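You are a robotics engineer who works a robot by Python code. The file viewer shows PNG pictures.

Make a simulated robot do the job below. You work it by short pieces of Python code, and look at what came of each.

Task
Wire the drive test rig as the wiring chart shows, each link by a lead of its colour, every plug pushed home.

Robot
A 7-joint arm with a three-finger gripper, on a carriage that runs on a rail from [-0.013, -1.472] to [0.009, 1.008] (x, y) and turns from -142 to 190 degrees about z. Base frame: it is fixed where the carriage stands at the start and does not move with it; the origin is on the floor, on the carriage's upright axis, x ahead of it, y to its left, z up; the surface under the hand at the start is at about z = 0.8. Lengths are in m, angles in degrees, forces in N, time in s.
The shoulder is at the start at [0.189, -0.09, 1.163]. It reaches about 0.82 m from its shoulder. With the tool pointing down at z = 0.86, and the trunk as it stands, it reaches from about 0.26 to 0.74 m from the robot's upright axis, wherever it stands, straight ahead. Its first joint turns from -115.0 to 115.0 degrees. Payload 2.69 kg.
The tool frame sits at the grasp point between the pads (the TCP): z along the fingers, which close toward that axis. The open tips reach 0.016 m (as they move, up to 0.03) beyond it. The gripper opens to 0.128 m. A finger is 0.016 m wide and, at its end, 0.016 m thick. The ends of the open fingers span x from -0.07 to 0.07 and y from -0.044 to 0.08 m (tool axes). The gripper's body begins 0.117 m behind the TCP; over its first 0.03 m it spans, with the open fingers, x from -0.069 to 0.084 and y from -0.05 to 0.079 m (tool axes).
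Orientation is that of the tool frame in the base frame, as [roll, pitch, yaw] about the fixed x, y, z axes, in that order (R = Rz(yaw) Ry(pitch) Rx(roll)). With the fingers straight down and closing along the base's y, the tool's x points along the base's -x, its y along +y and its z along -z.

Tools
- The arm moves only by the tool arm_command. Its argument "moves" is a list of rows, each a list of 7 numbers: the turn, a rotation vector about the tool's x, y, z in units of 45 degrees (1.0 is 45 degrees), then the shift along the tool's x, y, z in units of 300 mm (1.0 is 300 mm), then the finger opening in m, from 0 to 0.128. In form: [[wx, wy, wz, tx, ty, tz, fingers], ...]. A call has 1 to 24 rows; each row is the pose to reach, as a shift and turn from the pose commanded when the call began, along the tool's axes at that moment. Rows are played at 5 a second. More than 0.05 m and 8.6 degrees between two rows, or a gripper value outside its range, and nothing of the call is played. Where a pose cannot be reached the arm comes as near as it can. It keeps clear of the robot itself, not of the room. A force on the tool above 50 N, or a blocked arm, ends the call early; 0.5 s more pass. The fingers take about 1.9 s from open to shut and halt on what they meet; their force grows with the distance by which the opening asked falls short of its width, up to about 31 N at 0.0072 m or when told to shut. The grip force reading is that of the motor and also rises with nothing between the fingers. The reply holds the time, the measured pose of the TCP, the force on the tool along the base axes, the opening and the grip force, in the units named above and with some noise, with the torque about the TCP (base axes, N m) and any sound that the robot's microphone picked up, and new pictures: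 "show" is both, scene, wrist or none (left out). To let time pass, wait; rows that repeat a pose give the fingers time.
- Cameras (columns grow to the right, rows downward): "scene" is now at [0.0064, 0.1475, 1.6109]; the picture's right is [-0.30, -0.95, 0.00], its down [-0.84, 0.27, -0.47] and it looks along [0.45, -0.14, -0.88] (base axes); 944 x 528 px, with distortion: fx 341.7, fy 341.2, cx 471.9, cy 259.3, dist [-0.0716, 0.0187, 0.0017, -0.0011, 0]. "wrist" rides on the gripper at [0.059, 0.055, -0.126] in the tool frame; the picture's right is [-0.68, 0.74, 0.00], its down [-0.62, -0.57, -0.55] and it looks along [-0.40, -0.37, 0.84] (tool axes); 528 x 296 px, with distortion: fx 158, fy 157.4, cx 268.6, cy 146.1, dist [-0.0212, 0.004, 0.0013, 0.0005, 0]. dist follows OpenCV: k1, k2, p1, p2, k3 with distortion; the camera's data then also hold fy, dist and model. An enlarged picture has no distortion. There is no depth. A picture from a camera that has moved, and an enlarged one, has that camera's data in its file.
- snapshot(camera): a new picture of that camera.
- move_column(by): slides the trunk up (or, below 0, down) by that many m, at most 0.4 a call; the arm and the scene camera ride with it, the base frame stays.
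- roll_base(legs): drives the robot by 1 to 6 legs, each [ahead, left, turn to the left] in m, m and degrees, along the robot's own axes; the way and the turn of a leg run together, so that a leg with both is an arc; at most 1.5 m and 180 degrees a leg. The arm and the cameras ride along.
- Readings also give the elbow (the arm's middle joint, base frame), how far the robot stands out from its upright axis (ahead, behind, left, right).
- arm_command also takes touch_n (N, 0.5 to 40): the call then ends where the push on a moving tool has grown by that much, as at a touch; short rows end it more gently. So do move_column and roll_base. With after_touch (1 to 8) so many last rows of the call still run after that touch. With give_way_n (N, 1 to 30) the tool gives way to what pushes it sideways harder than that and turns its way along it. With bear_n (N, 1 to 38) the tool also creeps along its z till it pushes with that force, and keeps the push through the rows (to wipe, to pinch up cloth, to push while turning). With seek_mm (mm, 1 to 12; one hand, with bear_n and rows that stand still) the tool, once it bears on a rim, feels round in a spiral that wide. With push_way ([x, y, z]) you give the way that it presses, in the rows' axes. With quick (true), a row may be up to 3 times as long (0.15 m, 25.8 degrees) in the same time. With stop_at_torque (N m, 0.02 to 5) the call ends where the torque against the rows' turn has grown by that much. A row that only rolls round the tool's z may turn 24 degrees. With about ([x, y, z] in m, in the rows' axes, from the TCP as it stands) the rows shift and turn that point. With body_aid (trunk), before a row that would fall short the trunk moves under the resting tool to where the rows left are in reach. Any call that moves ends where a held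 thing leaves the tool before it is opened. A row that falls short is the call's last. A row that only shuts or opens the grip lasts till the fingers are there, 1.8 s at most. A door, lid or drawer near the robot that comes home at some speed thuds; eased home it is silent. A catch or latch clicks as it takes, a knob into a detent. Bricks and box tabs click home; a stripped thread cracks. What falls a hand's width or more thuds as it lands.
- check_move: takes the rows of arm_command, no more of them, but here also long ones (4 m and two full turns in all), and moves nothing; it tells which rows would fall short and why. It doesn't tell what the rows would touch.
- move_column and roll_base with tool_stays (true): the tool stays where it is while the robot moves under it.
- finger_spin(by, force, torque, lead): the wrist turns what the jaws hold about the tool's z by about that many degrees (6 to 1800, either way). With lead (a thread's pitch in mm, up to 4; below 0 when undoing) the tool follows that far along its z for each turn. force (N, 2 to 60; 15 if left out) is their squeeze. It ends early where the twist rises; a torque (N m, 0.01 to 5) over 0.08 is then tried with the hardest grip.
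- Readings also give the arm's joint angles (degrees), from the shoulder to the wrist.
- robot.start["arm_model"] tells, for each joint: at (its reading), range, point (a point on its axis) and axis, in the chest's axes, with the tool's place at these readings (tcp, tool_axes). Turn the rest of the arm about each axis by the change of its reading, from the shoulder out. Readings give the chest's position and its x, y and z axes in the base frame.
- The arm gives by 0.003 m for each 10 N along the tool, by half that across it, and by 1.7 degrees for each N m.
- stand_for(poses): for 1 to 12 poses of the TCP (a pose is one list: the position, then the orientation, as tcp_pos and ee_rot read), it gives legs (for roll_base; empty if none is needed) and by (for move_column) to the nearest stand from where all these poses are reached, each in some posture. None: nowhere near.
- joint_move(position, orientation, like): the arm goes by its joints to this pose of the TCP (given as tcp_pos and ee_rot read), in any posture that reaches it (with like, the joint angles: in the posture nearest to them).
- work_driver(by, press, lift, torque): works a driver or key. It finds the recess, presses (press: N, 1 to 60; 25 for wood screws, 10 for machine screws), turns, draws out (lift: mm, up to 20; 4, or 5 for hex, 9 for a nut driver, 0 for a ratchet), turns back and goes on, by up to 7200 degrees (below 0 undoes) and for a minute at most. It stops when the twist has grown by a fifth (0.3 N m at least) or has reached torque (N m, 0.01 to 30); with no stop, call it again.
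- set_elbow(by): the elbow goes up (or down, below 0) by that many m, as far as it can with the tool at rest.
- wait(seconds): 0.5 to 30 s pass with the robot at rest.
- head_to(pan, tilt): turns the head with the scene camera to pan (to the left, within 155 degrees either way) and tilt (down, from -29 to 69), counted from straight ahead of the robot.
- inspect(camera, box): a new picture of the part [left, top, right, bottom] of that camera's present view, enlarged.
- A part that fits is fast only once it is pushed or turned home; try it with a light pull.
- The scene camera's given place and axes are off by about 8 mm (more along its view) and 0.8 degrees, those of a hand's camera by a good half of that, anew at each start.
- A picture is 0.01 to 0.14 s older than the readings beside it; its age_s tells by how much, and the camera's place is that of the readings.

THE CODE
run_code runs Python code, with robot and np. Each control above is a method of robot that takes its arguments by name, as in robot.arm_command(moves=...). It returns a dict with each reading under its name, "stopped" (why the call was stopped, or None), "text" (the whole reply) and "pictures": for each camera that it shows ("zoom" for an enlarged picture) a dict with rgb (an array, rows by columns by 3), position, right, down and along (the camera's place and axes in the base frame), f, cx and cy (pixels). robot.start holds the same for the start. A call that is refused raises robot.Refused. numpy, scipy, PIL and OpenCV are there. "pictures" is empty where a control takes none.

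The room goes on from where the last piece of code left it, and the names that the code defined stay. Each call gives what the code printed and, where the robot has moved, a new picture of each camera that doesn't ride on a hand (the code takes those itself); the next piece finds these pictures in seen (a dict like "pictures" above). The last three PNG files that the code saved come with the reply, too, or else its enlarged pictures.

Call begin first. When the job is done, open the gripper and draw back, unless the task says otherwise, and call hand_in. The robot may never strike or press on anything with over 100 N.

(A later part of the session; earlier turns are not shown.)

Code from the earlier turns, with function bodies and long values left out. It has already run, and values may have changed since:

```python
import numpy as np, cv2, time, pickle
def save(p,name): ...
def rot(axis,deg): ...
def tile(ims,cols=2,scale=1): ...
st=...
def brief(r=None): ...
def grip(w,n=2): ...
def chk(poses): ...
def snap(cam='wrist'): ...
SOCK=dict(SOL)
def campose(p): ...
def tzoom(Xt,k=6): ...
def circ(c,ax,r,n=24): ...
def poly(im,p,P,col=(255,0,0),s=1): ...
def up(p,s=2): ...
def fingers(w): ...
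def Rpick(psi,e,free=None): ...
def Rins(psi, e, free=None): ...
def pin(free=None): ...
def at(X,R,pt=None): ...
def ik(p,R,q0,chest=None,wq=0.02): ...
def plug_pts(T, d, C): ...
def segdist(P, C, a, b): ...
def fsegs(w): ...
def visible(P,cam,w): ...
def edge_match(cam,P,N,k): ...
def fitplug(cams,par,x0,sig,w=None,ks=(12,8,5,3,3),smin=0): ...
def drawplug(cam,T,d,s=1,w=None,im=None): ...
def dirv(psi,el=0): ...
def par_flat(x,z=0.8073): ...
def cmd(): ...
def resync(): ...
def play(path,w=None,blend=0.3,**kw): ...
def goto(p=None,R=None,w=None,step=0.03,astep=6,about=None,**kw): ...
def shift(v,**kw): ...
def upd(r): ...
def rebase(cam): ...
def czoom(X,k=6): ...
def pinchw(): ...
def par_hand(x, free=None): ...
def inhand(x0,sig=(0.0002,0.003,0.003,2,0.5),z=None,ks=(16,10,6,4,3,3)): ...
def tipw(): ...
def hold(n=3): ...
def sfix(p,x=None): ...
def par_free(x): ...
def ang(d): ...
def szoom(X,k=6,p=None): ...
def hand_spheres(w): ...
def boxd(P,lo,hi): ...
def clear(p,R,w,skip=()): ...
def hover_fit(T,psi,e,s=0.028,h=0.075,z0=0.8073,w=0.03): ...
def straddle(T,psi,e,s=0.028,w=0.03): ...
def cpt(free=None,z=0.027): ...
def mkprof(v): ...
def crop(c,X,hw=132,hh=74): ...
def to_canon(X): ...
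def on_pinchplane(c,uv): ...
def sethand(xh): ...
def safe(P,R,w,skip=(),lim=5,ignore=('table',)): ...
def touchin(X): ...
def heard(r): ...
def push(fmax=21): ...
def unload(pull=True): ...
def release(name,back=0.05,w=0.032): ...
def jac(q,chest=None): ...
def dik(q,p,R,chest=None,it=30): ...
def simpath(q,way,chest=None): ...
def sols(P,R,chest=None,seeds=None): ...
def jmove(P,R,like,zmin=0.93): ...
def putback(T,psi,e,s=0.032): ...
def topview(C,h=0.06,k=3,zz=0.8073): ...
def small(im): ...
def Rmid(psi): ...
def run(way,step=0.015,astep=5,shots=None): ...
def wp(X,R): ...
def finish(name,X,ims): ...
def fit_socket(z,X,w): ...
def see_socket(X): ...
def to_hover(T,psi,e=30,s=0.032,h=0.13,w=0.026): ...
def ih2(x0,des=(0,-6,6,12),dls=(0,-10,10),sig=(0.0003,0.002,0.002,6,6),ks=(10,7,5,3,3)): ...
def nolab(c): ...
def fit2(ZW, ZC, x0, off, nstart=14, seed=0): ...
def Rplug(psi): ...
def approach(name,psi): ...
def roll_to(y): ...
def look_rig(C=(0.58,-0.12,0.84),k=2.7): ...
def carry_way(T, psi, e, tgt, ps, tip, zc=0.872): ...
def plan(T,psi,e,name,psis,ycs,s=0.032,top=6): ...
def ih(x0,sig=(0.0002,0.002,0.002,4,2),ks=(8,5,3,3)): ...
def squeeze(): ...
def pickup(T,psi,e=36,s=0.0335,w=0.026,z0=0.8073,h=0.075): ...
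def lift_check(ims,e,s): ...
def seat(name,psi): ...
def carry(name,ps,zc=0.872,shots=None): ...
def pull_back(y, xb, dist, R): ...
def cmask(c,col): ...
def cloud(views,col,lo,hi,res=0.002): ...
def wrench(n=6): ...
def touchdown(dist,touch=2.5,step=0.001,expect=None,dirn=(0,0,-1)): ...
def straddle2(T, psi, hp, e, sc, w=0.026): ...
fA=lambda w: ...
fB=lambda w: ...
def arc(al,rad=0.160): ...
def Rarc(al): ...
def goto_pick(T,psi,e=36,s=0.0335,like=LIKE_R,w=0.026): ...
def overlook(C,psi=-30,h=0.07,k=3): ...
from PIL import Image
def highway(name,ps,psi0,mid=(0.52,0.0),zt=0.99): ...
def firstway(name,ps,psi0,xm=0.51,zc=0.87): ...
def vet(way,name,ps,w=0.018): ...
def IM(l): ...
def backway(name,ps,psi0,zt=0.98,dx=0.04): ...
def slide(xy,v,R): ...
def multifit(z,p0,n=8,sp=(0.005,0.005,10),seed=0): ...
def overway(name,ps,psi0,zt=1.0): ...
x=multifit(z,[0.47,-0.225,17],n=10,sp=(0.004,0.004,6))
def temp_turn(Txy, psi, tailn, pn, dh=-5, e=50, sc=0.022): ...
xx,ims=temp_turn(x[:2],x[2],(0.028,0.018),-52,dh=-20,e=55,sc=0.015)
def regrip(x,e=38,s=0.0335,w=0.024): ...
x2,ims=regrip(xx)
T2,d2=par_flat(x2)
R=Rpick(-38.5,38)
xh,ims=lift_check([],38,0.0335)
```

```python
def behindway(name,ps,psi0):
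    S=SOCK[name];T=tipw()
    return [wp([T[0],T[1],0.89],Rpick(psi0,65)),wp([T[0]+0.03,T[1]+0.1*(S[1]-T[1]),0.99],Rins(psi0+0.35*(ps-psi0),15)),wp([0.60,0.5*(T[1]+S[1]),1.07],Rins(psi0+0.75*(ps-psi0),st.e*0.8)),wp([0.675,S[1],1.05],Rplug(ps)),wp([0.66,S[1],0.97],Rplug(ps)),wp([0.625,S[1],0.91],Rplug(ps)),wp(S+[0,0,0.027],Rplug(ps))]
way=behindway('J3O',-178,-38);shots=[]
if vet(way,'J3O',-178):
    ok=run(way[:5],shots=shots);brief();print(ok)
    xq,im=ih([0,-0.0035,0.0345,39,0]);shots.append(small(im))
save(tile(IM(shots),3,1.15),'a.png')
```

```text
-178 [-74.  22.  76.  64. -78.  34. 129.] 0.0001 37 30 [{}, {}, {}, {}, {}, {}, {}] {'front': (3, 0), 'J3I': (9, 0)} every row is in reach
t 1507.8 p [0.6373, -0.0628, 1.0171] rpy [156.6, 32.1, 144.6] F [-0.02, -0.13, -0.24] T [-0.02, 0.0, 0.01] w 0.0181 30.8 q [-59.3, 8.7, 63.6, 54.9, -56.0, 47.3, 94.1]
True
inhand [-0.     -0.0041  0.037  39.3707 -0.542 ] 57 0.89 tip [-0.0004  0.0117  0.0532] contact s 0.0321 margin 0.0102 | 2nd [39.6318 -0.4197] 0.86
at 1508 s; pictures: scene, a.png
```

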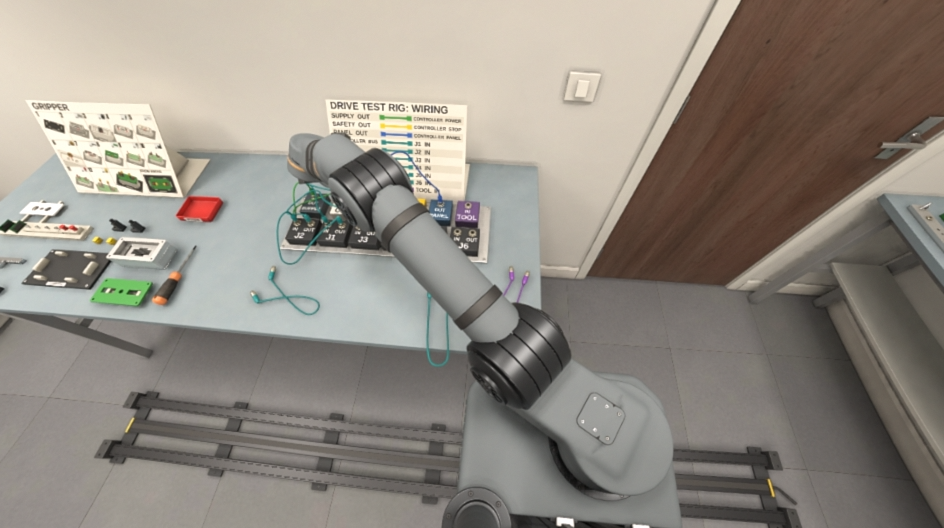

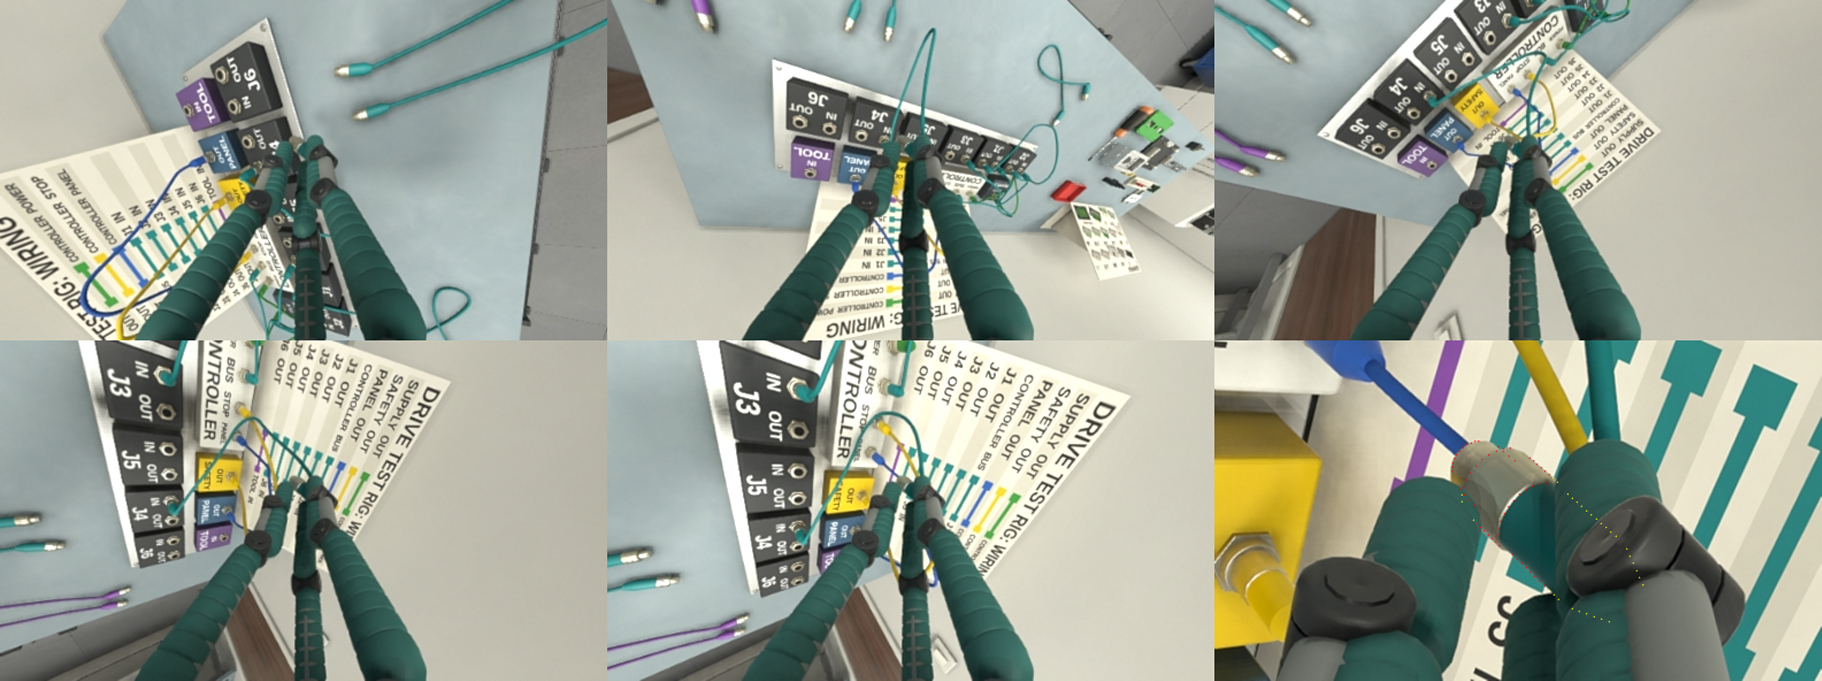

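```python
sethand(xq);S=SOCK['J3O'];ps=-178
w2=[wp([0.625,S[1],0.91],Rplug(ps)),wp(S+[0,0,0.027],Rplug(ps))];shots=[]
ims=[]
if vet(w2,'J3O',ps):
    ok=run(w2,shots=shots);brief();ims=IM(shots)
    ims.append(czoom(S+[0,0,0.01],4))
save(tile(IM(ims),2,1.4),'a.png')
```

```text
-178 [-70.  16.  76.  64. -78.  38. 128.] 0.0001 42 38 [{}, {}] {'front': (5, 0), 'J3I': (8, 0)} every row is in reach
t 1511.4 p [0.5685, -0.0621, 0.9224] rpy [158.2, 33.5, 145.7] F [0.24, -0.13, -0.52] T [-0.02, 0.02, 0.01] w 0.0181 31.1 q [-70.3, 16.3, 68.9, 68.9, -75.0, 38.0, 124.7]
at 1511 s; pictures: scene, a.png
```

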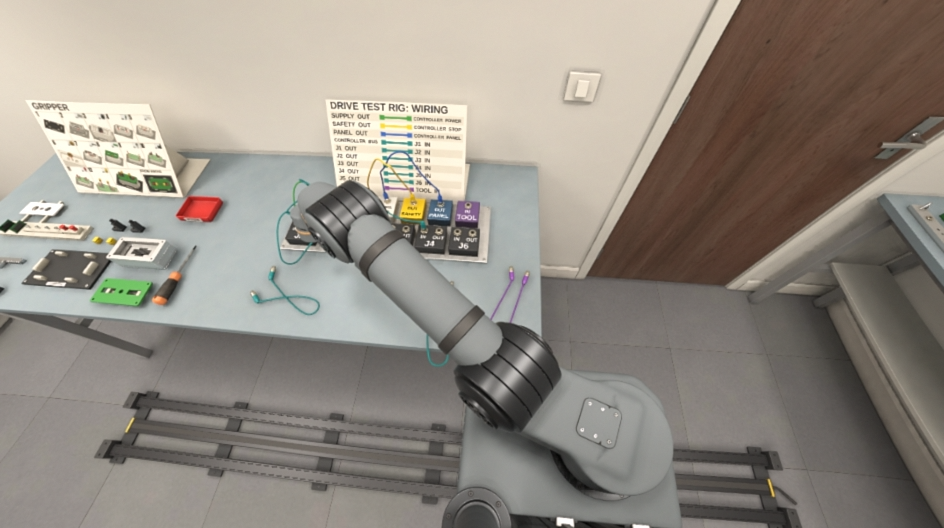

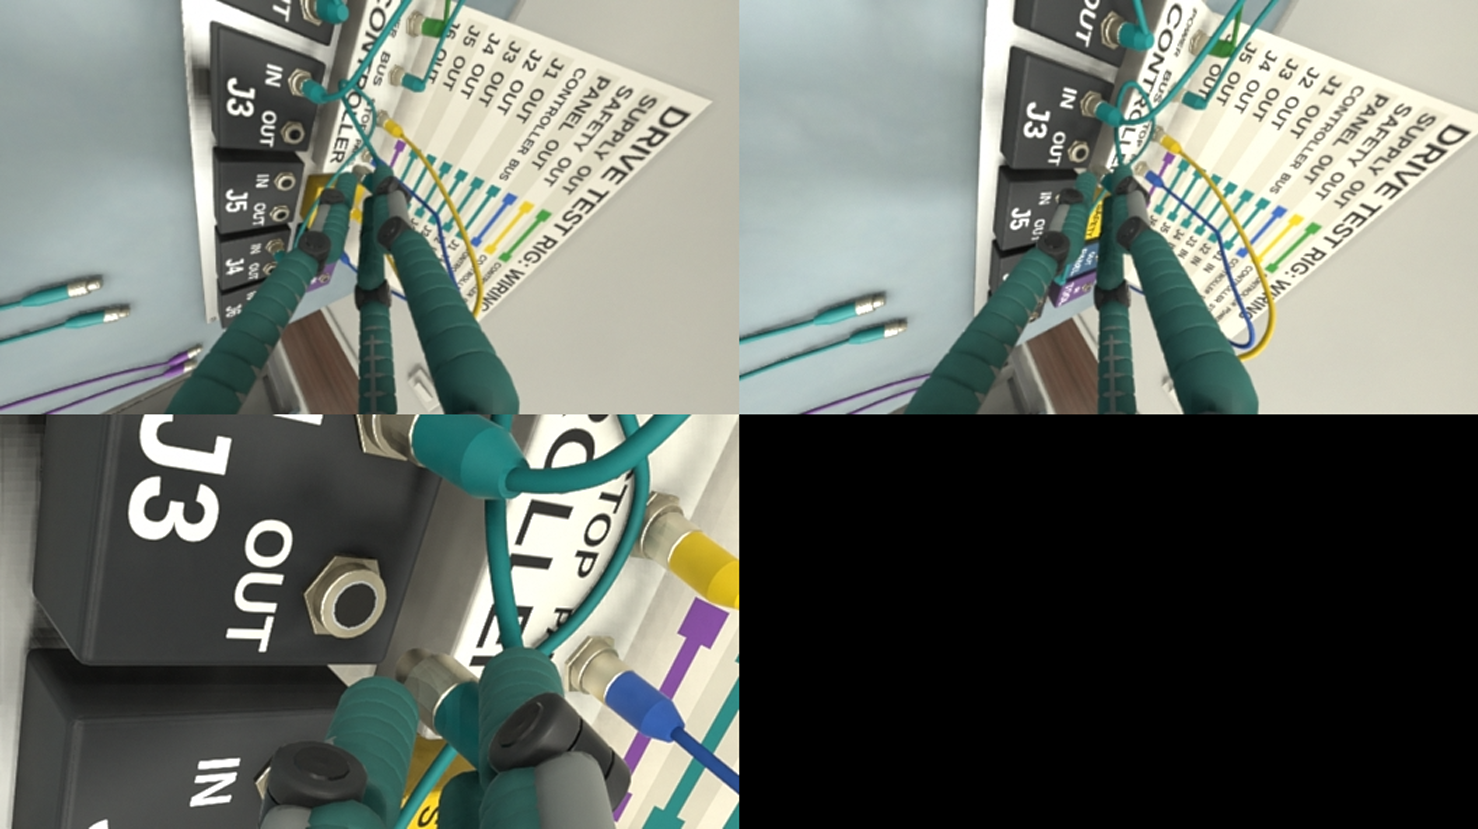

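```python
ok,ims=seat('J3O',-178);print(ok);brief()
if ok:
    shift([-0.025,0,0.07],step=0.015);shift([-0.02,-0.12,0.06],step=0.025);brief()
    P=np.array([0.46,-0.33,1.06]);R=Rins(-100,0);c=chk([(P,R)])['text'];print(c[:200])
    if 'every row' in c: goto(P,R,w=0.026,astep=7);brief()
    upd(robot.wait(seconds=1))
ims.append(snap());save(tile(IM(ims),2,1.3),'a.png')
zz=look_rig((0.58,-0.12,0.84),3.8);Image.fromarray(zz['rgb']).save('b.png')
```

```text
inhand [-0.0001 -0.0041  0.0369 39.7708 -0.7059] 55 0.95 tip [-0.0005  0.0118  0.053 ] contact s 0.0320 margin 0.0099 | 2nd [39.8073 -0.6264] 0.95
hole [ 0.5939 -0.0594  0.848 ] rim (np.int64(69), array([ 0.5938, -0.0594,  0.848 ]), np.int64(80))
STOPPED: stopped in row 9: the force on the tool changed by as much as was aske
touch tip [ 0.5953 -0.0578  0.8468] [-0.8, -0.8, -0.7]
SOUND heard: snap
push True -1.2/2.3 -2.2/5.1 -2.4/5.6 -2.7/6.9 -4.2/7.8 -3.7/9.4 -3.8/10.2 -4.4/12.1 -8.0/9.2 -8.0/9.9 -8.0/12.2 [ 1.2  -1.22 12.17]
unload -8.0/8.9 -8.0/5.8 -8.0/2.5 -8.0/0.4 -8.0/-1.3 -8.0/-4.6
True
t 1531.0 p [0.5372, -0.0615, 0.9278] rpy [158.0, 34.1, 145.8] F [1.0, 0.4, 0.1] T [-0.01, -0.02, -0.01] w 0.0316 0.0 q [-75.2, 19.3, 65.6, 76.3, -81.0, 37.9, 133.0]
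t 1534.1 p [0.4932, -0.1809, 1.0564] rpy [158.1, 33.8, 145.9] F [0.2, 0.7, 0.6] T [0.0, -0.03, -0.02] w 0.0316 0.2 q [-80.6, 32.9, 30.5, 116.1, -92.2, 31.1, 142.0]
every row is in reach
t 1537.5 p [0.4587, -0.3297, 1.0616] rpy [179.9, -0.1, -130.2] F [0.0, -0.1, -0.4] T [-0.02, -0.01, 0.01] w 0.0258 0.0 q [-19.2, -20.9, 20.3, 112.9, -14.5, 54.8, -25.6]
at 1540 s; pictures: scene, a.png, b.png
```

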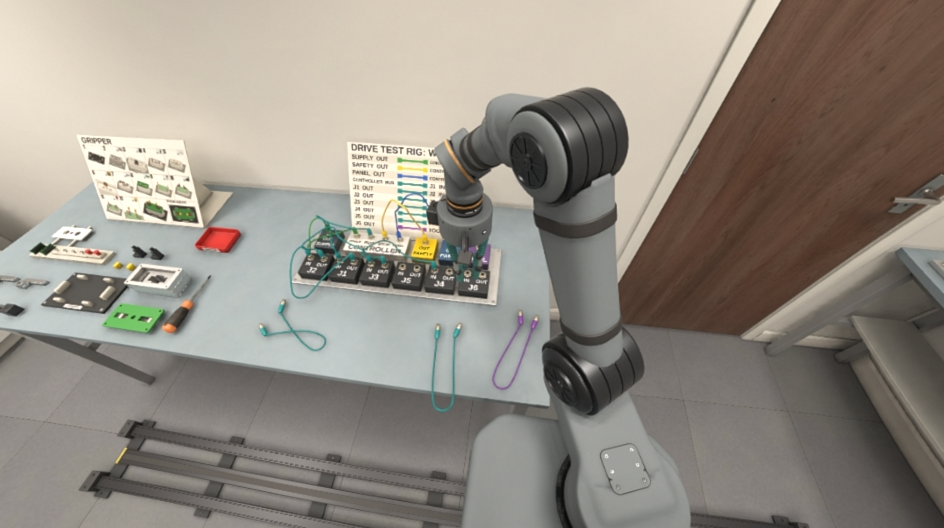

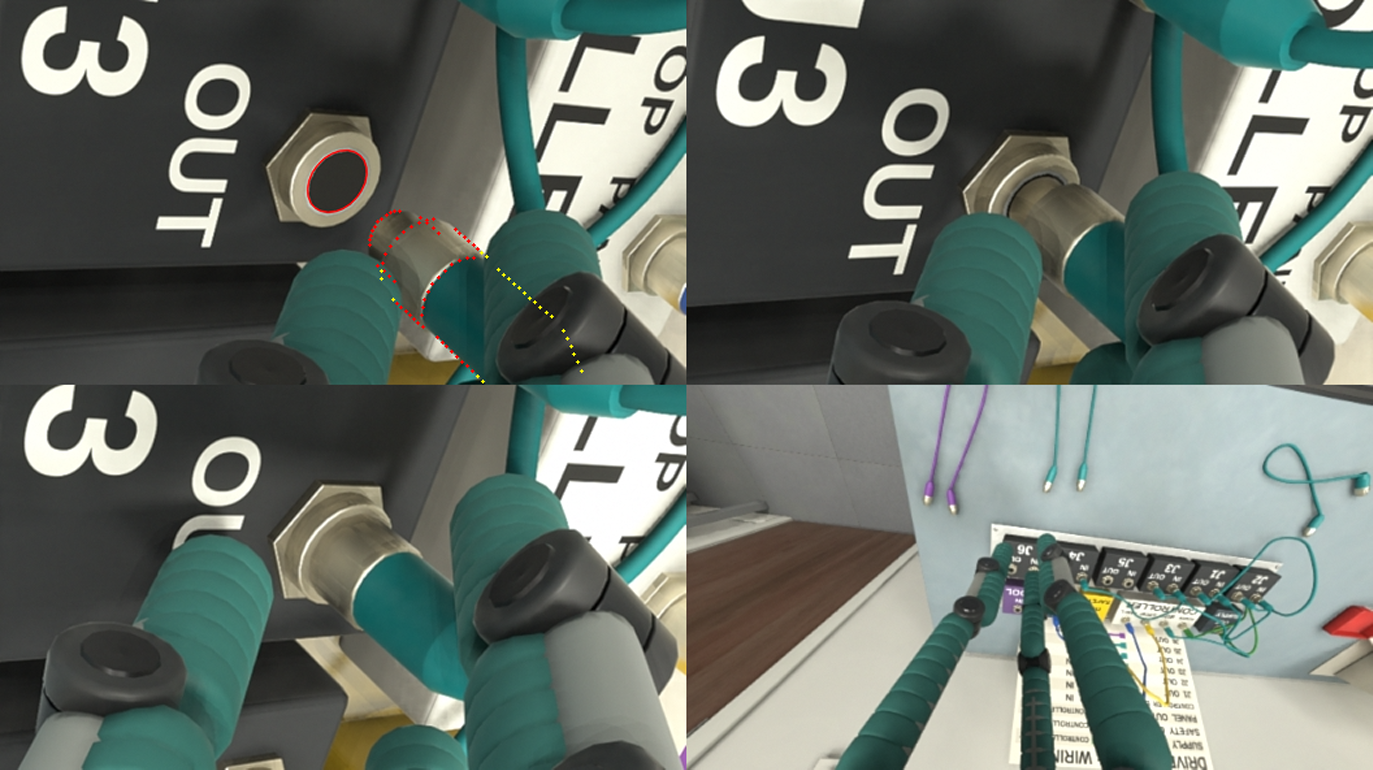

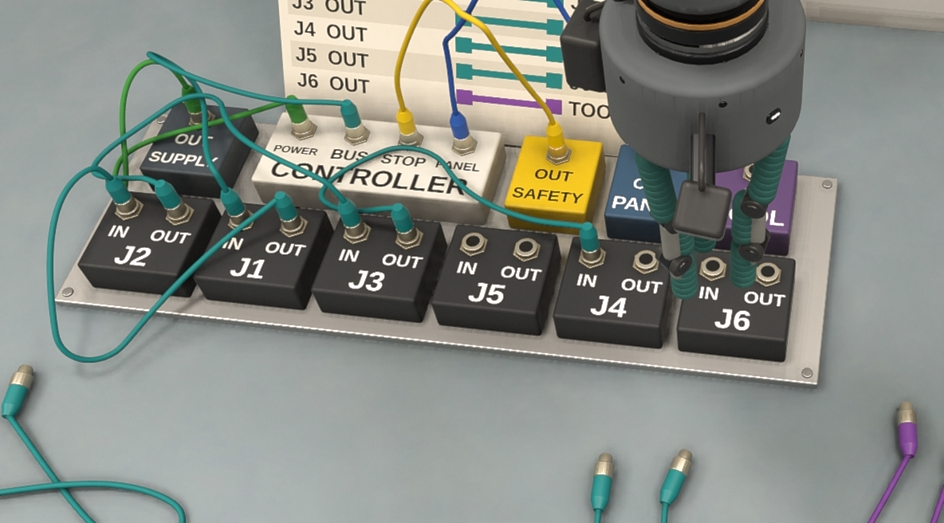

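```python
z,im=overlook((0.42,-0.27),psi=-30,h=0.08,k=3);brief()
x=multifit(z,[0.44,-0.25,3],n=8,sp=(0.003,0.003,4))
shift([0,0,0.06])
T,d=par_flat(x);R=Rpick(x[2],36);P=at(T-0.0335*d,R)
Q,err,m=simpath(np.array(st.r['joint angles']),[(st.cp,st.cR),(P+[0,0,0.17],R),(P,R)]);print(np.round(Q[-1]),err,m.min(),np.abs(Q[:,5]).min())
assert to_hover(T,x[2],e=36,s=0.0335,h=0.17)
xh,ims=pickup(T,x[2])
brief();shots=[]
if xh is not None and st.margin>0.004:
    way=firstway('J4O',-78,x[2],xm=0.49)
    if vet(way,'J4O',-78): ok=run(way,shots=shots);brief()
save(tile(IM(ims+shots),3,1.1),'a.png')
```

```text
t 1543.7 p [0.4254, -0.2419, 0.9592] rpy [-179.9, -0.1, -60.4] F [0.09, 0.23, 0.05] T [-0.05, -0.03, 0.0] w 0.0258 0.0 q [-20.1, -33.6, 39.4, 108.3, -10.0, 37.4, -76.6]
multifit (array([ 0.4377, -0.2475,  3.2252]), 91, 0.989010989010989)
[ -22.  -77.   81.  113. -113.   63.   30.] 0.0001637874509704321 11.78269178150461 35.70086115484421
t 1546.9 p [0.392, -0.2505, 0.997] rpy [-145.5, -44.8, -41.4] F [0.1, 0.6, -0.1] T [0.03, 0.0, -0.01] w 0.0258 0.1 q [-21.8, -77.6, 45.6, 134.0, -101.9, 63.5, 12.2]
fit [ 0.4392 -0.2488  3.1453] 85 0.9647058823529412
STOPPED: stopped in row 18: the force on the tool changed by as much as was ask
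pinch rel [-0.0017  0.      0.0052] [-0.5, 0.4, 0.8]
STOPPED: stopped in row 7: the force on the tool changed by as much as was aske
w 0.0181 30.4 touch z 0.8112 [-1.63, -0.19, 5.34] [-0.51, -0.44, 3.55]
inhand [-0.     -0.0033  0.0347 36.5574  0.3134] 51 0.88 tip [0.0002 0.0094 0.0518] contact s 0.0302 margin 0.0089 | 2nd [37.2035  0.7687] 0.88
t 1561.5 p [0.3923, -0.2505, 0.8528] rpy [-145.6, -44.4, -41.3] F [0.25, -0.33, 0.02] T [-0.01, 0.0, 0.01] w 0.0181 31.0 q [-18.5, -80.9, 76.0, 115.7, -110.6, 63.0, 27.4]
-78 [ -11.   -5.   70.   77.   41.   54. -115.] 0.0002 20 10 [{}, {}, {}, {}] {'front': (5, 0)} every row is in reach
t 1572.3 p [0.5967, -0.2777, 0.9227] rpy [159.5, 30.6, -113.8] F [-0.04, -0.11, -0.3] T [0.01, -0.01, 0.0] w 0.0181 30.4 q [-11.1, -5.5, 63.3, 80.9, 38.2, 55.9, -112.4]
at 1572 s; pictures: scene, a.png
```

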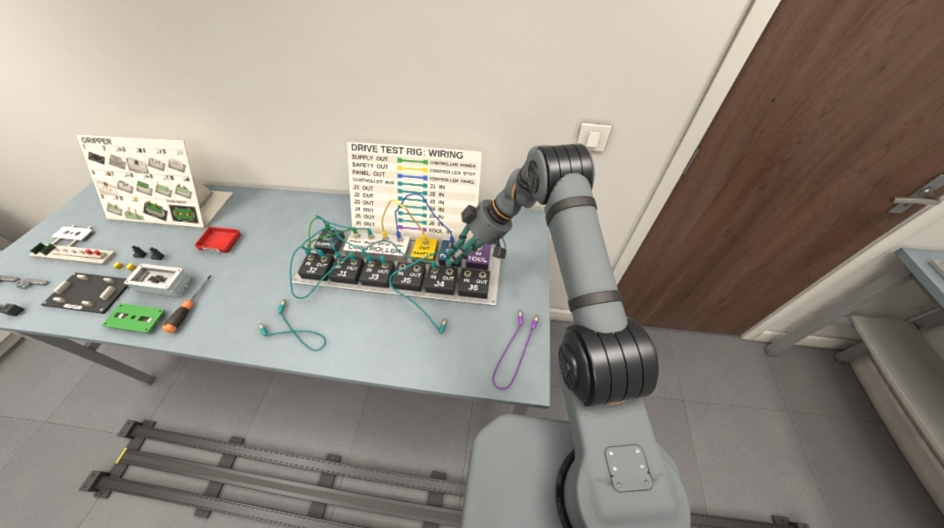

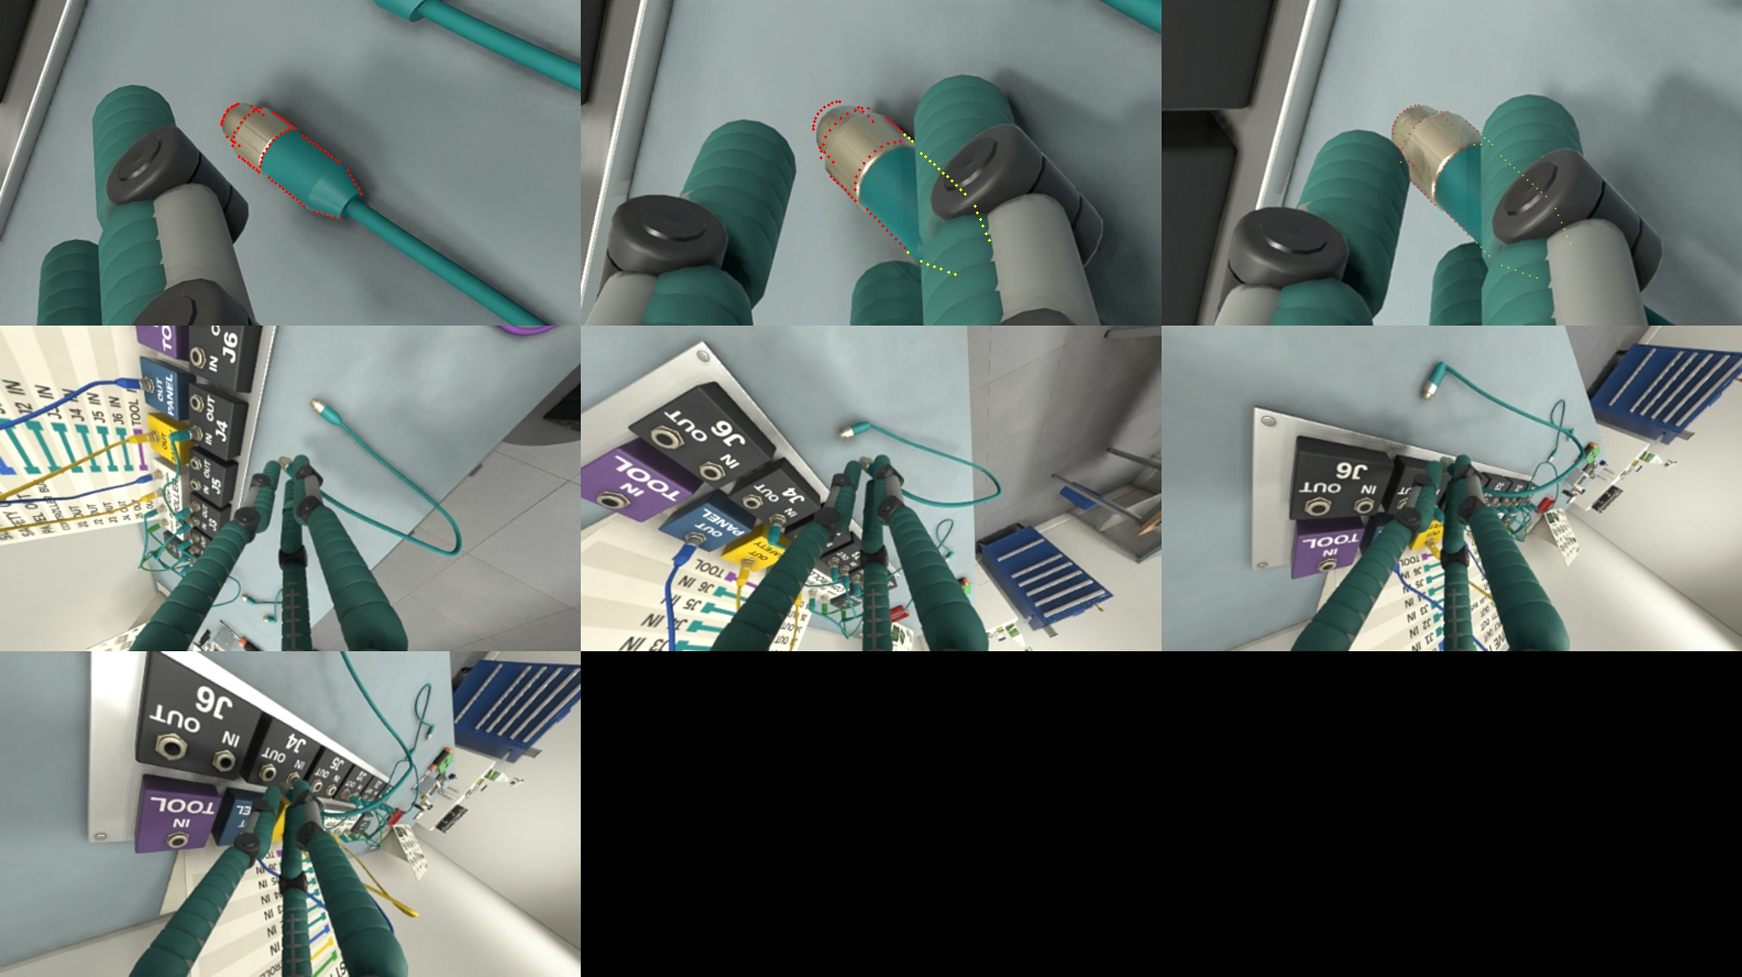

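```python
ok,ims=seat('J4O',-78);print(ok);brief()
if ok:
    shift([-0.04,-0.03,0.04]);shift([-0.06,-0.03,0.03]);upd(robot.wait(seconds=2))
ims.append(snap());save(tile(IM(ims),2,1.3),'a.png')
zz=look_rig((0.50,-0.22,0.84),3.8);Image.fromarray(zz['rgb']).save('b.png')
```

```text
inhand [-0.0001 -0.0033  0.0345 37.399   0.2268] 47 0.91 tip [0.0001 0.0097 0.0514] contact s 0.0301 margin 0.0084 | 2nd [37.0206 -0.1087] 0.89
hole [ 0.5916 -0.256   0.848 ] rim (np.int64(64), array([ 0.5914, -0.2562,  0.848 ]), np.int64(80))
STOPPED: stopped in row 8: the force on the tool changed by as much as was aske
touch tip [ 0.5921 -0.2561  0.847 ] [0.0, 0.7, 0.2]
SOUND heard: snap
push True -1.0/-0.0 -1.0/2.3 -3.4/5.5 -3.5/6.4 -3.3/7.0 -3.8/8.9 -5.2/11.3 -6.0/9.2 -7.6/8.9 -9.5/10.1 -9.5/12.4 [-1.14  1.78 12.42]
unload -9.6/8.8 -9.6/4.9 -9.6/2.4 -9.5/0.2 -9.5/-2.4
True
t 1591.1 p [0.6014, -0.3089, 0.9253] rpy [159.0, 31.4, -114.3] F [0.0, -0.8, 0.1] T [-0.01, 0.02, 0.01] w 0.0319 0.0 q [-8.1, -5.1, 63.0, 81.3, 36.6, 58.2, -115.3]
at 1596 s; pictures: scene, a.png, b.png
```

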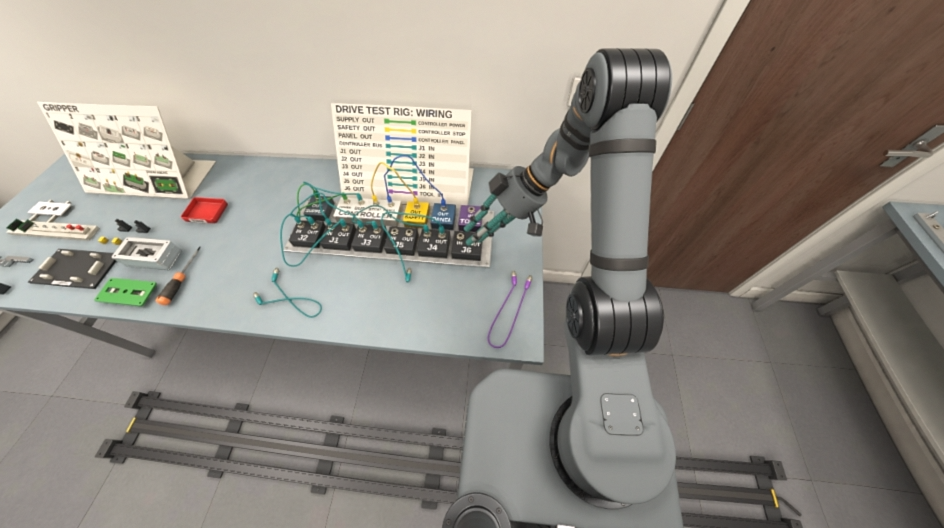

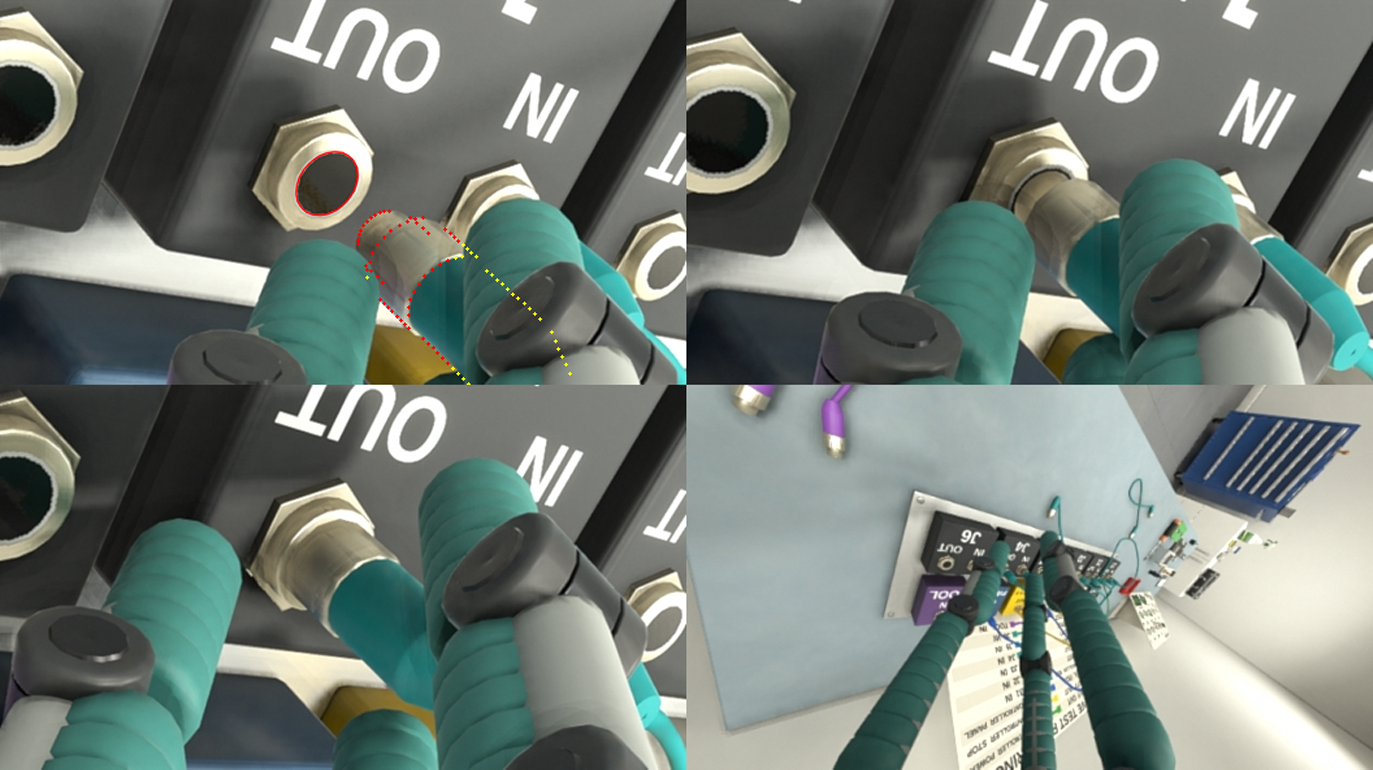

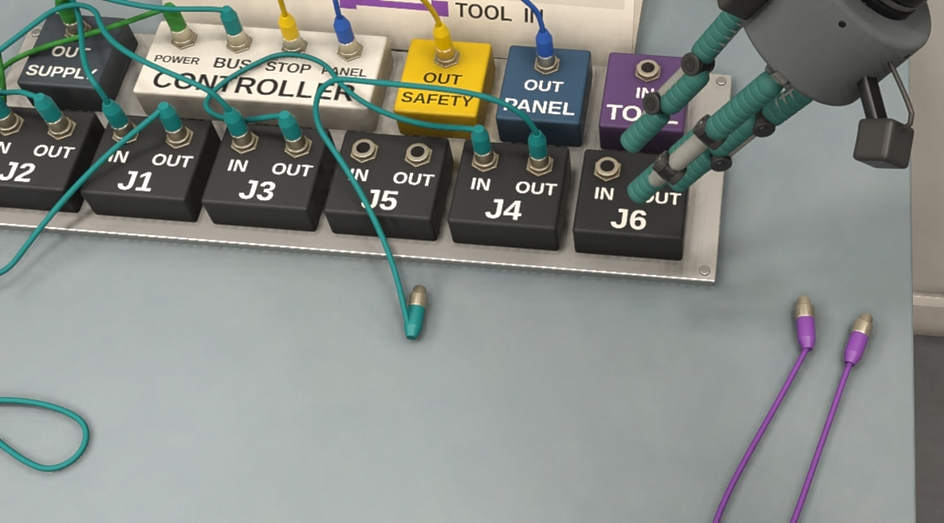

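```python
goto(np.array([0.45,-0.28,1.02]),Rins(-30,0),w=0.026,astep=7)
z,im=overlook((0.44,-0.19),psi=-30,h=0.07,k=3);brief()
z1=czoom([0.475,-0.17,0.81],4)
x=multifit(z1,[0.495,-0.175,-3],n=12,sp=(0.005,0.005,6))
shift([-0.05,0.09,0]);hold(3);z2=czoom([0.475,-0.17,0.81],4)
save(tile([drawplug(z1,*par_flat(x),w=0.026),drawplug(z2,*par_flat(x),w=0.026)],2,1.6),'b.png')
Image.fromarray(im).resize((im.shape[1]*2,im.shape[0]*2),Image.LANCZOS).save('a.png')
g=cloud([[z1],[z2]],'teal',(0.44,-0.19,0.815),(0.56,-0.11,0.92),0.002)
for xx_ in np.arange(0.45,0.55,0.01):
    s_=g[np.abs(g[:,0]-xx_)<0.002]
    if len(s_): print(round(xx_,3),len(s_),np.round(np.median(s_,0),3))
```

```text
t 1601.4 p [0.4453, -0.1629, 0.9601] rpy [180.0, 0.0, -60.0] F [0.05, -0.17, 0.25] T [-0.03, -0.04, -0.02] w 0.0254 0.0 q [-37.2, -15.3, 47.4, 89.7, -13.1, 50.0, -82.0]
multifit (array([ 0.4938, -0.1717,  2.1953]), 91, 0.8901098901098901)
0.45 17 [ 0.45  -0.176  0.825]
0.46 47 [ 0.46  -0.174  0.825]
0.47 23 [ 0.47  -0.17   0.817]
0.48 11 [ 0.48  -0.162  0.819]
0.49 14 [ 0.49  -0.156  0.822]
0.5 30 [ 0.499 -0.152  0.827]
0.51 15 [ 0.51  -0.148  0.831]
0.52 19 [ 0.52  -0.14   0.839]
0.53 13 [ 0.53  -0.136  0.839]
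at 1603 s; pictures: scene, b.png, a.png
```

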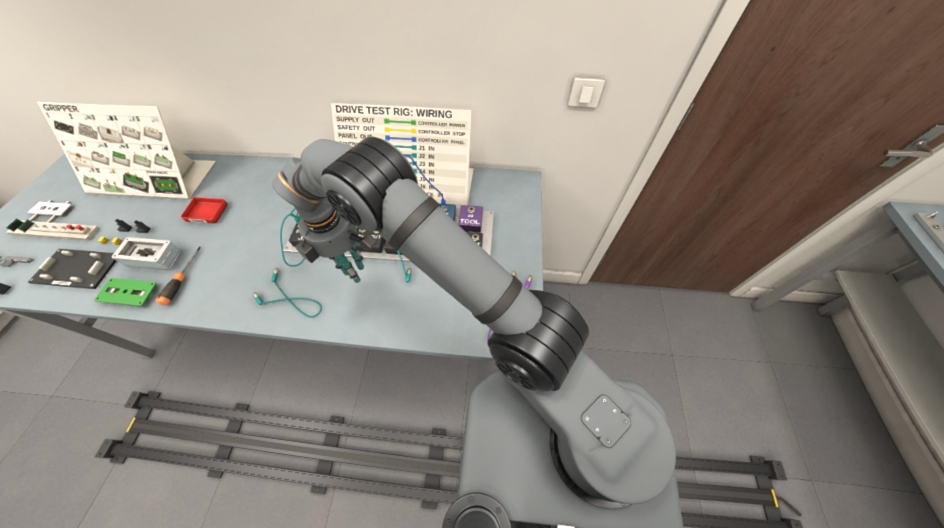

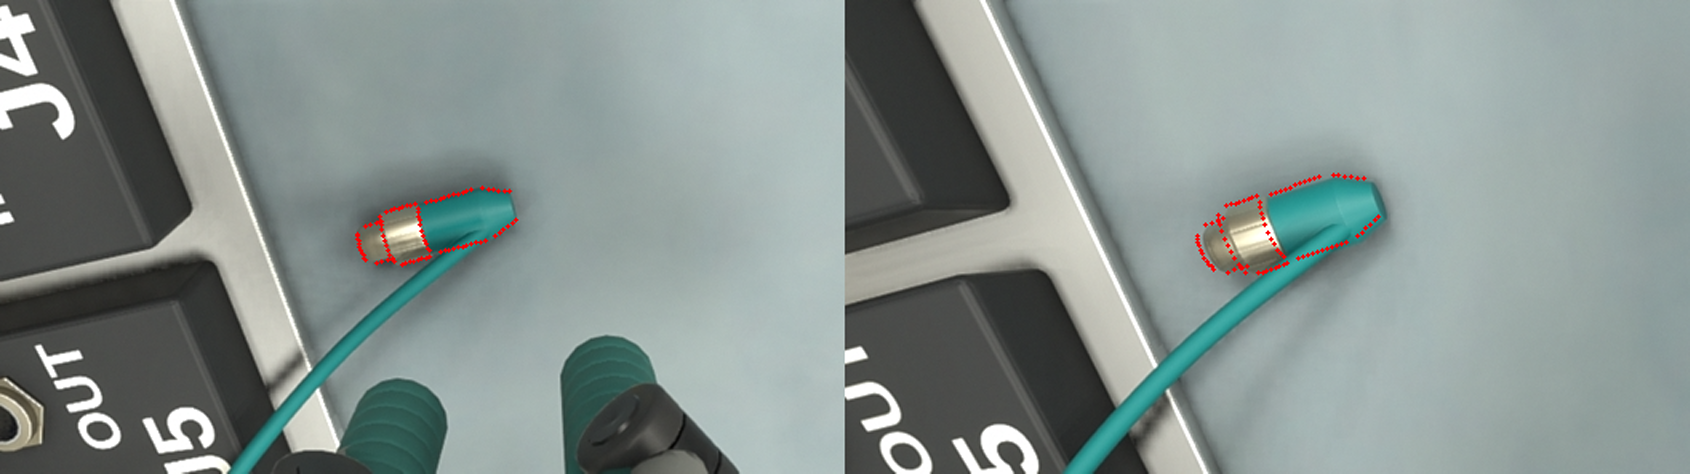

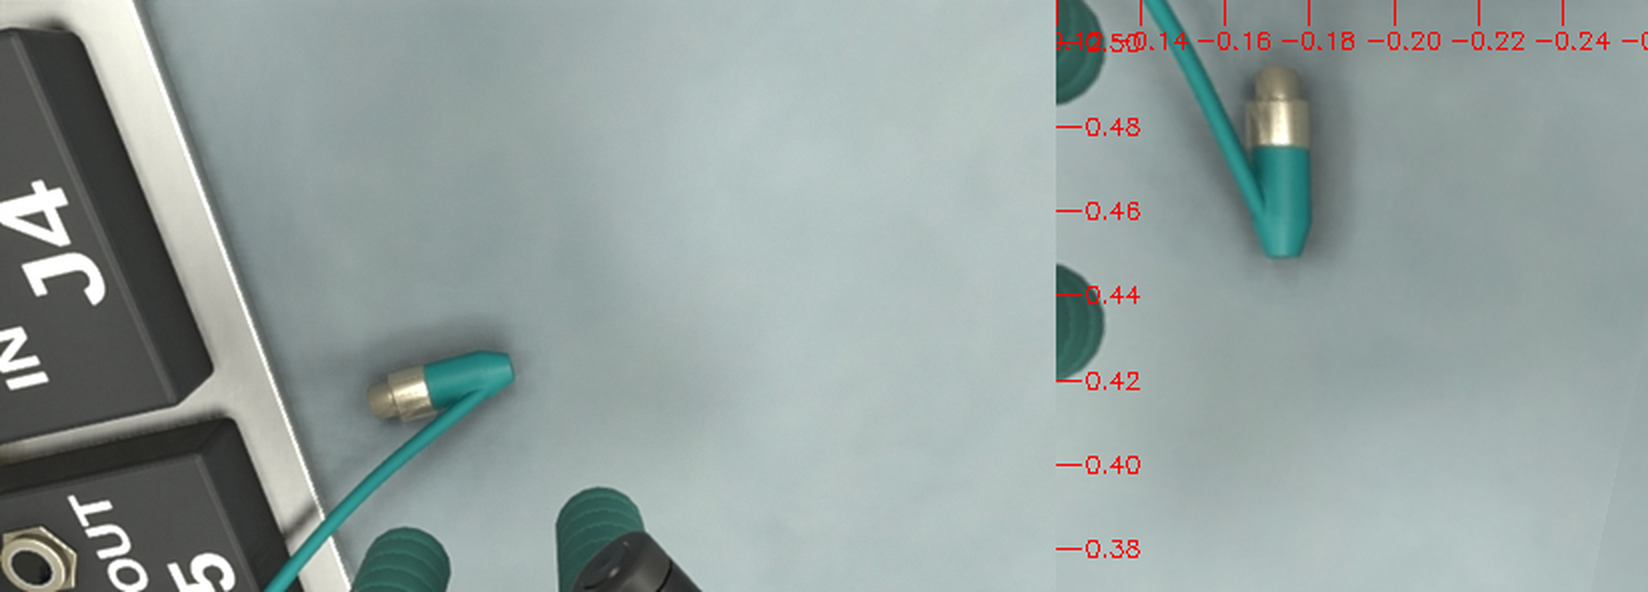

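```python
shift([0.02,-0.11,0])
slide((0.455,-0.204),(0.008,0.044),Rins(-30,0))
z,im=overlook((0.45,-0.18),psi=-30,h=0.07,k=3);brief()
Image.fromarray(im).resize((im.shape[1]*2,im.shape[0]*2),Image.LANCZOS).save('a.png')
```

```text
STOPPED: stopped in row 16: the force on the tool changed by as much as was ask
[ 0.4559 -0.2033  0.8277]
[ 0.4639 -0.1593  0.8285]
t 1618.9 p [0.4575, -0.1545, 0.9598] rpy [179.9, 0.1, -60.0] F [-0.07, 0.01, -0.06] T [-0.01, 0.02, 0.02] w 0.0255 0.1 q [-35.1, -17.5, 50.0, 83.8, -14.1, 53.9, -83.1]
at 1619 s; pictures: scene, a.png
```

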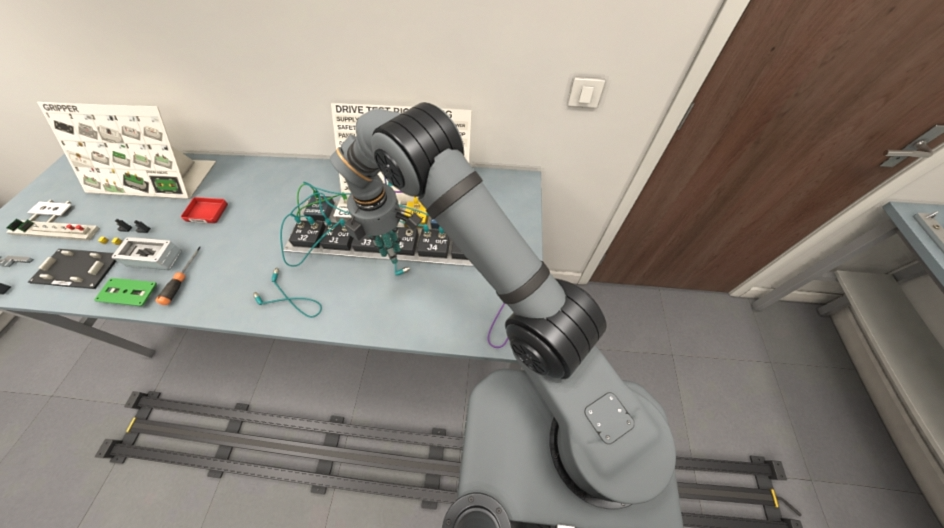

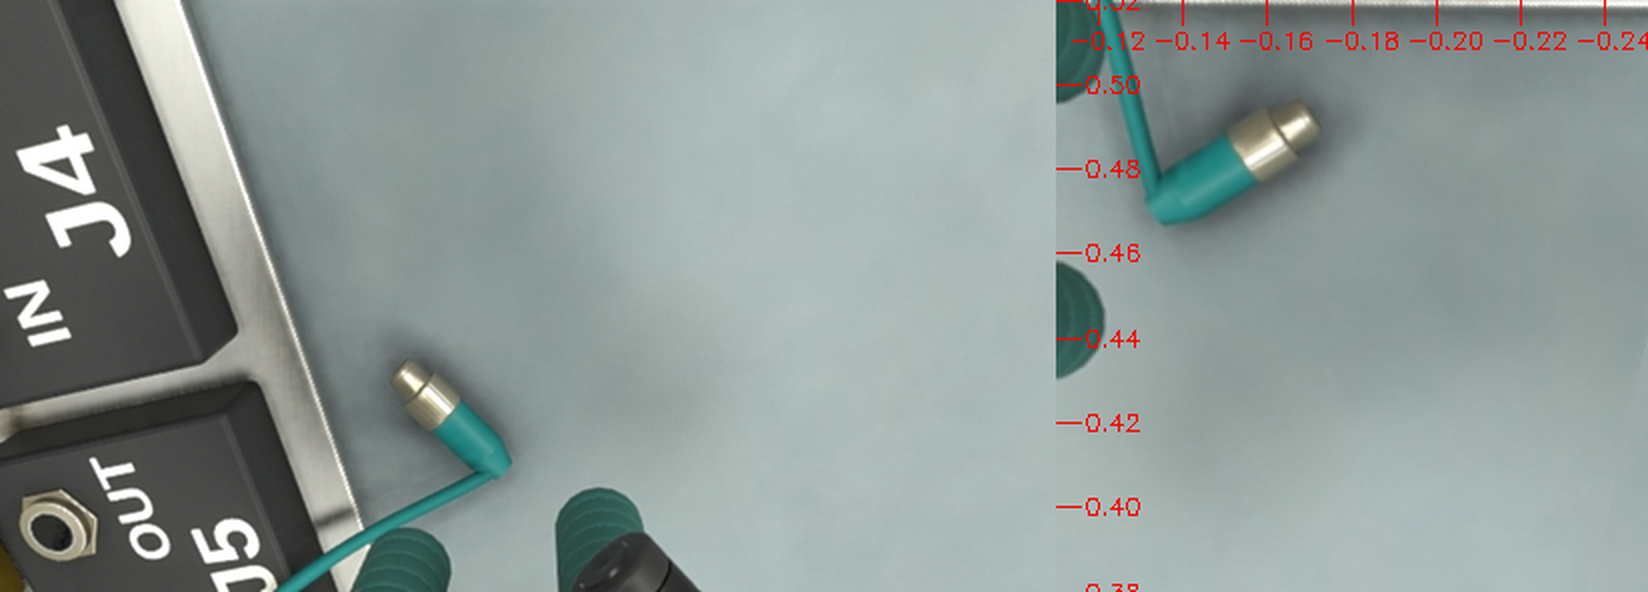

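```python
x=multifit(z,[0.493,-0.171,-60],n=8,sp=(0.002,0.002,4))
for ps in (-120,-135,-150,-165,-180): print(ps,clear(*wp(SOCK['J5I']-[0,0,0.012],Rplug(ps)),0.03))
res=plan((0.44,-0.265),-80,38,'J5I',[-150,-165,-180],[-0.60,-0.52,-0.45,-0.38],s=0.0335,top=10)
```

```text
multifit (array([  0.4935,  -0.1702, -57.5671]), 91, 0.9230769230769231)
-120 {'front': (5, 0)}
-135 {'front': (5, 0)}
-150 {'front': (5, 0)}
-165 {'front': (5, 0)}
-180 {'front': (5, 0), 'J3O': (17, 0)}
(19, -0.52, -180, array([-38., -27.,  83.,  54., -63., 108., -29.]), array([ 18., -87.,  85.,  41., -64.,  58., 113.]))
(15, -0.45, -165, array([-23., -42.,  75.,  74., -56.,  93., -16.]), array([  3., -62.,  62., 105.,  66., -34.,  21.]))
(9, -0.38, -180, array([-12., -52.,  70.,  90., -54.,  81.,  -6.]), array([ 10., -69.,  61., 107.,  83., -38.,  21.]))
(8, -0.52, -165, array([-38., -27.,  83.,  54., -63., 108., -29.]), array([  34., -100.,   85.,   41.,  -60.,   44.,  102.]))
(6, -0.52, -150, array([-38., -27.,  83.,  54., -63., 108., -29.]), array([ -1., -56.,  63.,  99.,  49., -27.,  18.]))
(6, -0.45, -165, array([-50.,  -7.,  72.,  86., -60.,  82., -10.]), array([ 20., -81.,  65.,  92.,  85., -31.,   0.]))
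(5, -0.38, -165, array([-12., -52.,  70.,  90., -54.,  81.,  -6.]), array([ 42., -98.,  66.,  91.,  79., -28.,  -0.]))
(4, -0.38, -165, array([-46.,  -6.,  67., 104., -64.,  69.,   3.]), array([  45., -101.,   67.,   88.,   83.,  -27.,   -5.]))
(3, -0.45, -180, array([-50.,  -7.,  72.,  86., -60.,  82., -10.]), array([-22., -34.,  61., 109.,  77., -39.,  25.]))
(3, -0.45, -150, array([-23., -42.,  75.,  74., -56.,  93., -16.]), array([ 37., -92.,  67.,  86.,  64., -20.,  -4.]))
at 1619 s; pictures: none, as the robot has not moved
```

```python
shift([-0.03,-0.08,0.05]);roll_to(-0.49)
R=Rpick(-62,55);T=par_flat(x)[0];P=at(T-0.017*dirv(-58),R);Rn=Rpick(-80,38);Pn=at(np.array([0.432,-0.232,0.812]),Rn)
Q,err,m=simpath(np.array(st.r['joint angles']),[(st.cp,st.cR),(P+[0,0,0.14],R),(P,R),(Pn,Rn)]);print(np.round(Q[-1]),err,m.min(),np.abs(Q[:,5]).min())
assert to_hover(x[:2],-62,e=55,s=0.017,h=0.15)
xx,ims=temp_turn(x[:2],x[2],(-0.04,-0.085),-80,dh=-4,e=55,sc=0.017)
brief()
if xx is not None:
    ims.append(snap());x2,i2=regrip(xx);ims+=i2;brief()
save(tile(IM(ims),3,1.1),'a.png')
```

```text
[-0.0047, -0.4932, -1.5]
[-51.  -8.  89.  60. -60.  92. -18.] 7.270430523420845e-05 39.684897616865015 47.3
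t 1623.6 p [0.4831, -0.1513, 0.9793] rpy [-160.5, -29.9, -97.7] F [-0.2, -0.1, -0.1] T [0.03, -0.02, -0.03] w 0.0255 0.0 q [-45.6, -13.2, 56.1, 79.4, -55.5, 79.8, -33.8]
multifit (array([  0.4932,  -0.1725, -58.3272]), 86, 0.9651162790697675)
STOPPED: stopped in row 18: the force on the tool changed by as much as was ask
pinch rel [0.0004 0.001  0.0051]
STOPPED: stopped in row 4: the force on the tool changed by as much as was aske
w 0.0188 28.4 touch z 0.8119 [0.08, -0.63, 4.88] [-1.1, 0.19, 3.66]
STOPPED: stopped in row 9: the force on the tool changed by as much as was aske
multifit (array([  0.4419,  -0.264 , -74.5403]), 40, 0.975)
t 1646.4 p [0.4333, -0.2348, 0.8347] rpy [-160.8, -29.6, -114.7] F [0.04, -0.03, 0.06] T [0.04, -0.02, -0.02] w 0.0244 0.1 q [-39.6, -16.4, 71.7, 90.3, -48.1, 57.1, -2.2]
multifit (array([  0.4422,  -0.2631, -75.3504]), 47, 0.8936170212765957)
s 0.032876579968400536 lat -0.0010799136438491234 dpsi -0.8101300589459726
t 1649.1 p [0.4296, -0.22, 0.8341] rpy [-147.4, -43.1, -118.2] F [-0.33, -0.02, -0.21] T [0.01, 0.03, -0.02] w 0.0244 0.1 q [-48.9, -12.8, 87.0, 65.9, -60.7, 86.7, -14.9]
at 1649 s; pictures: scene, a.png
```

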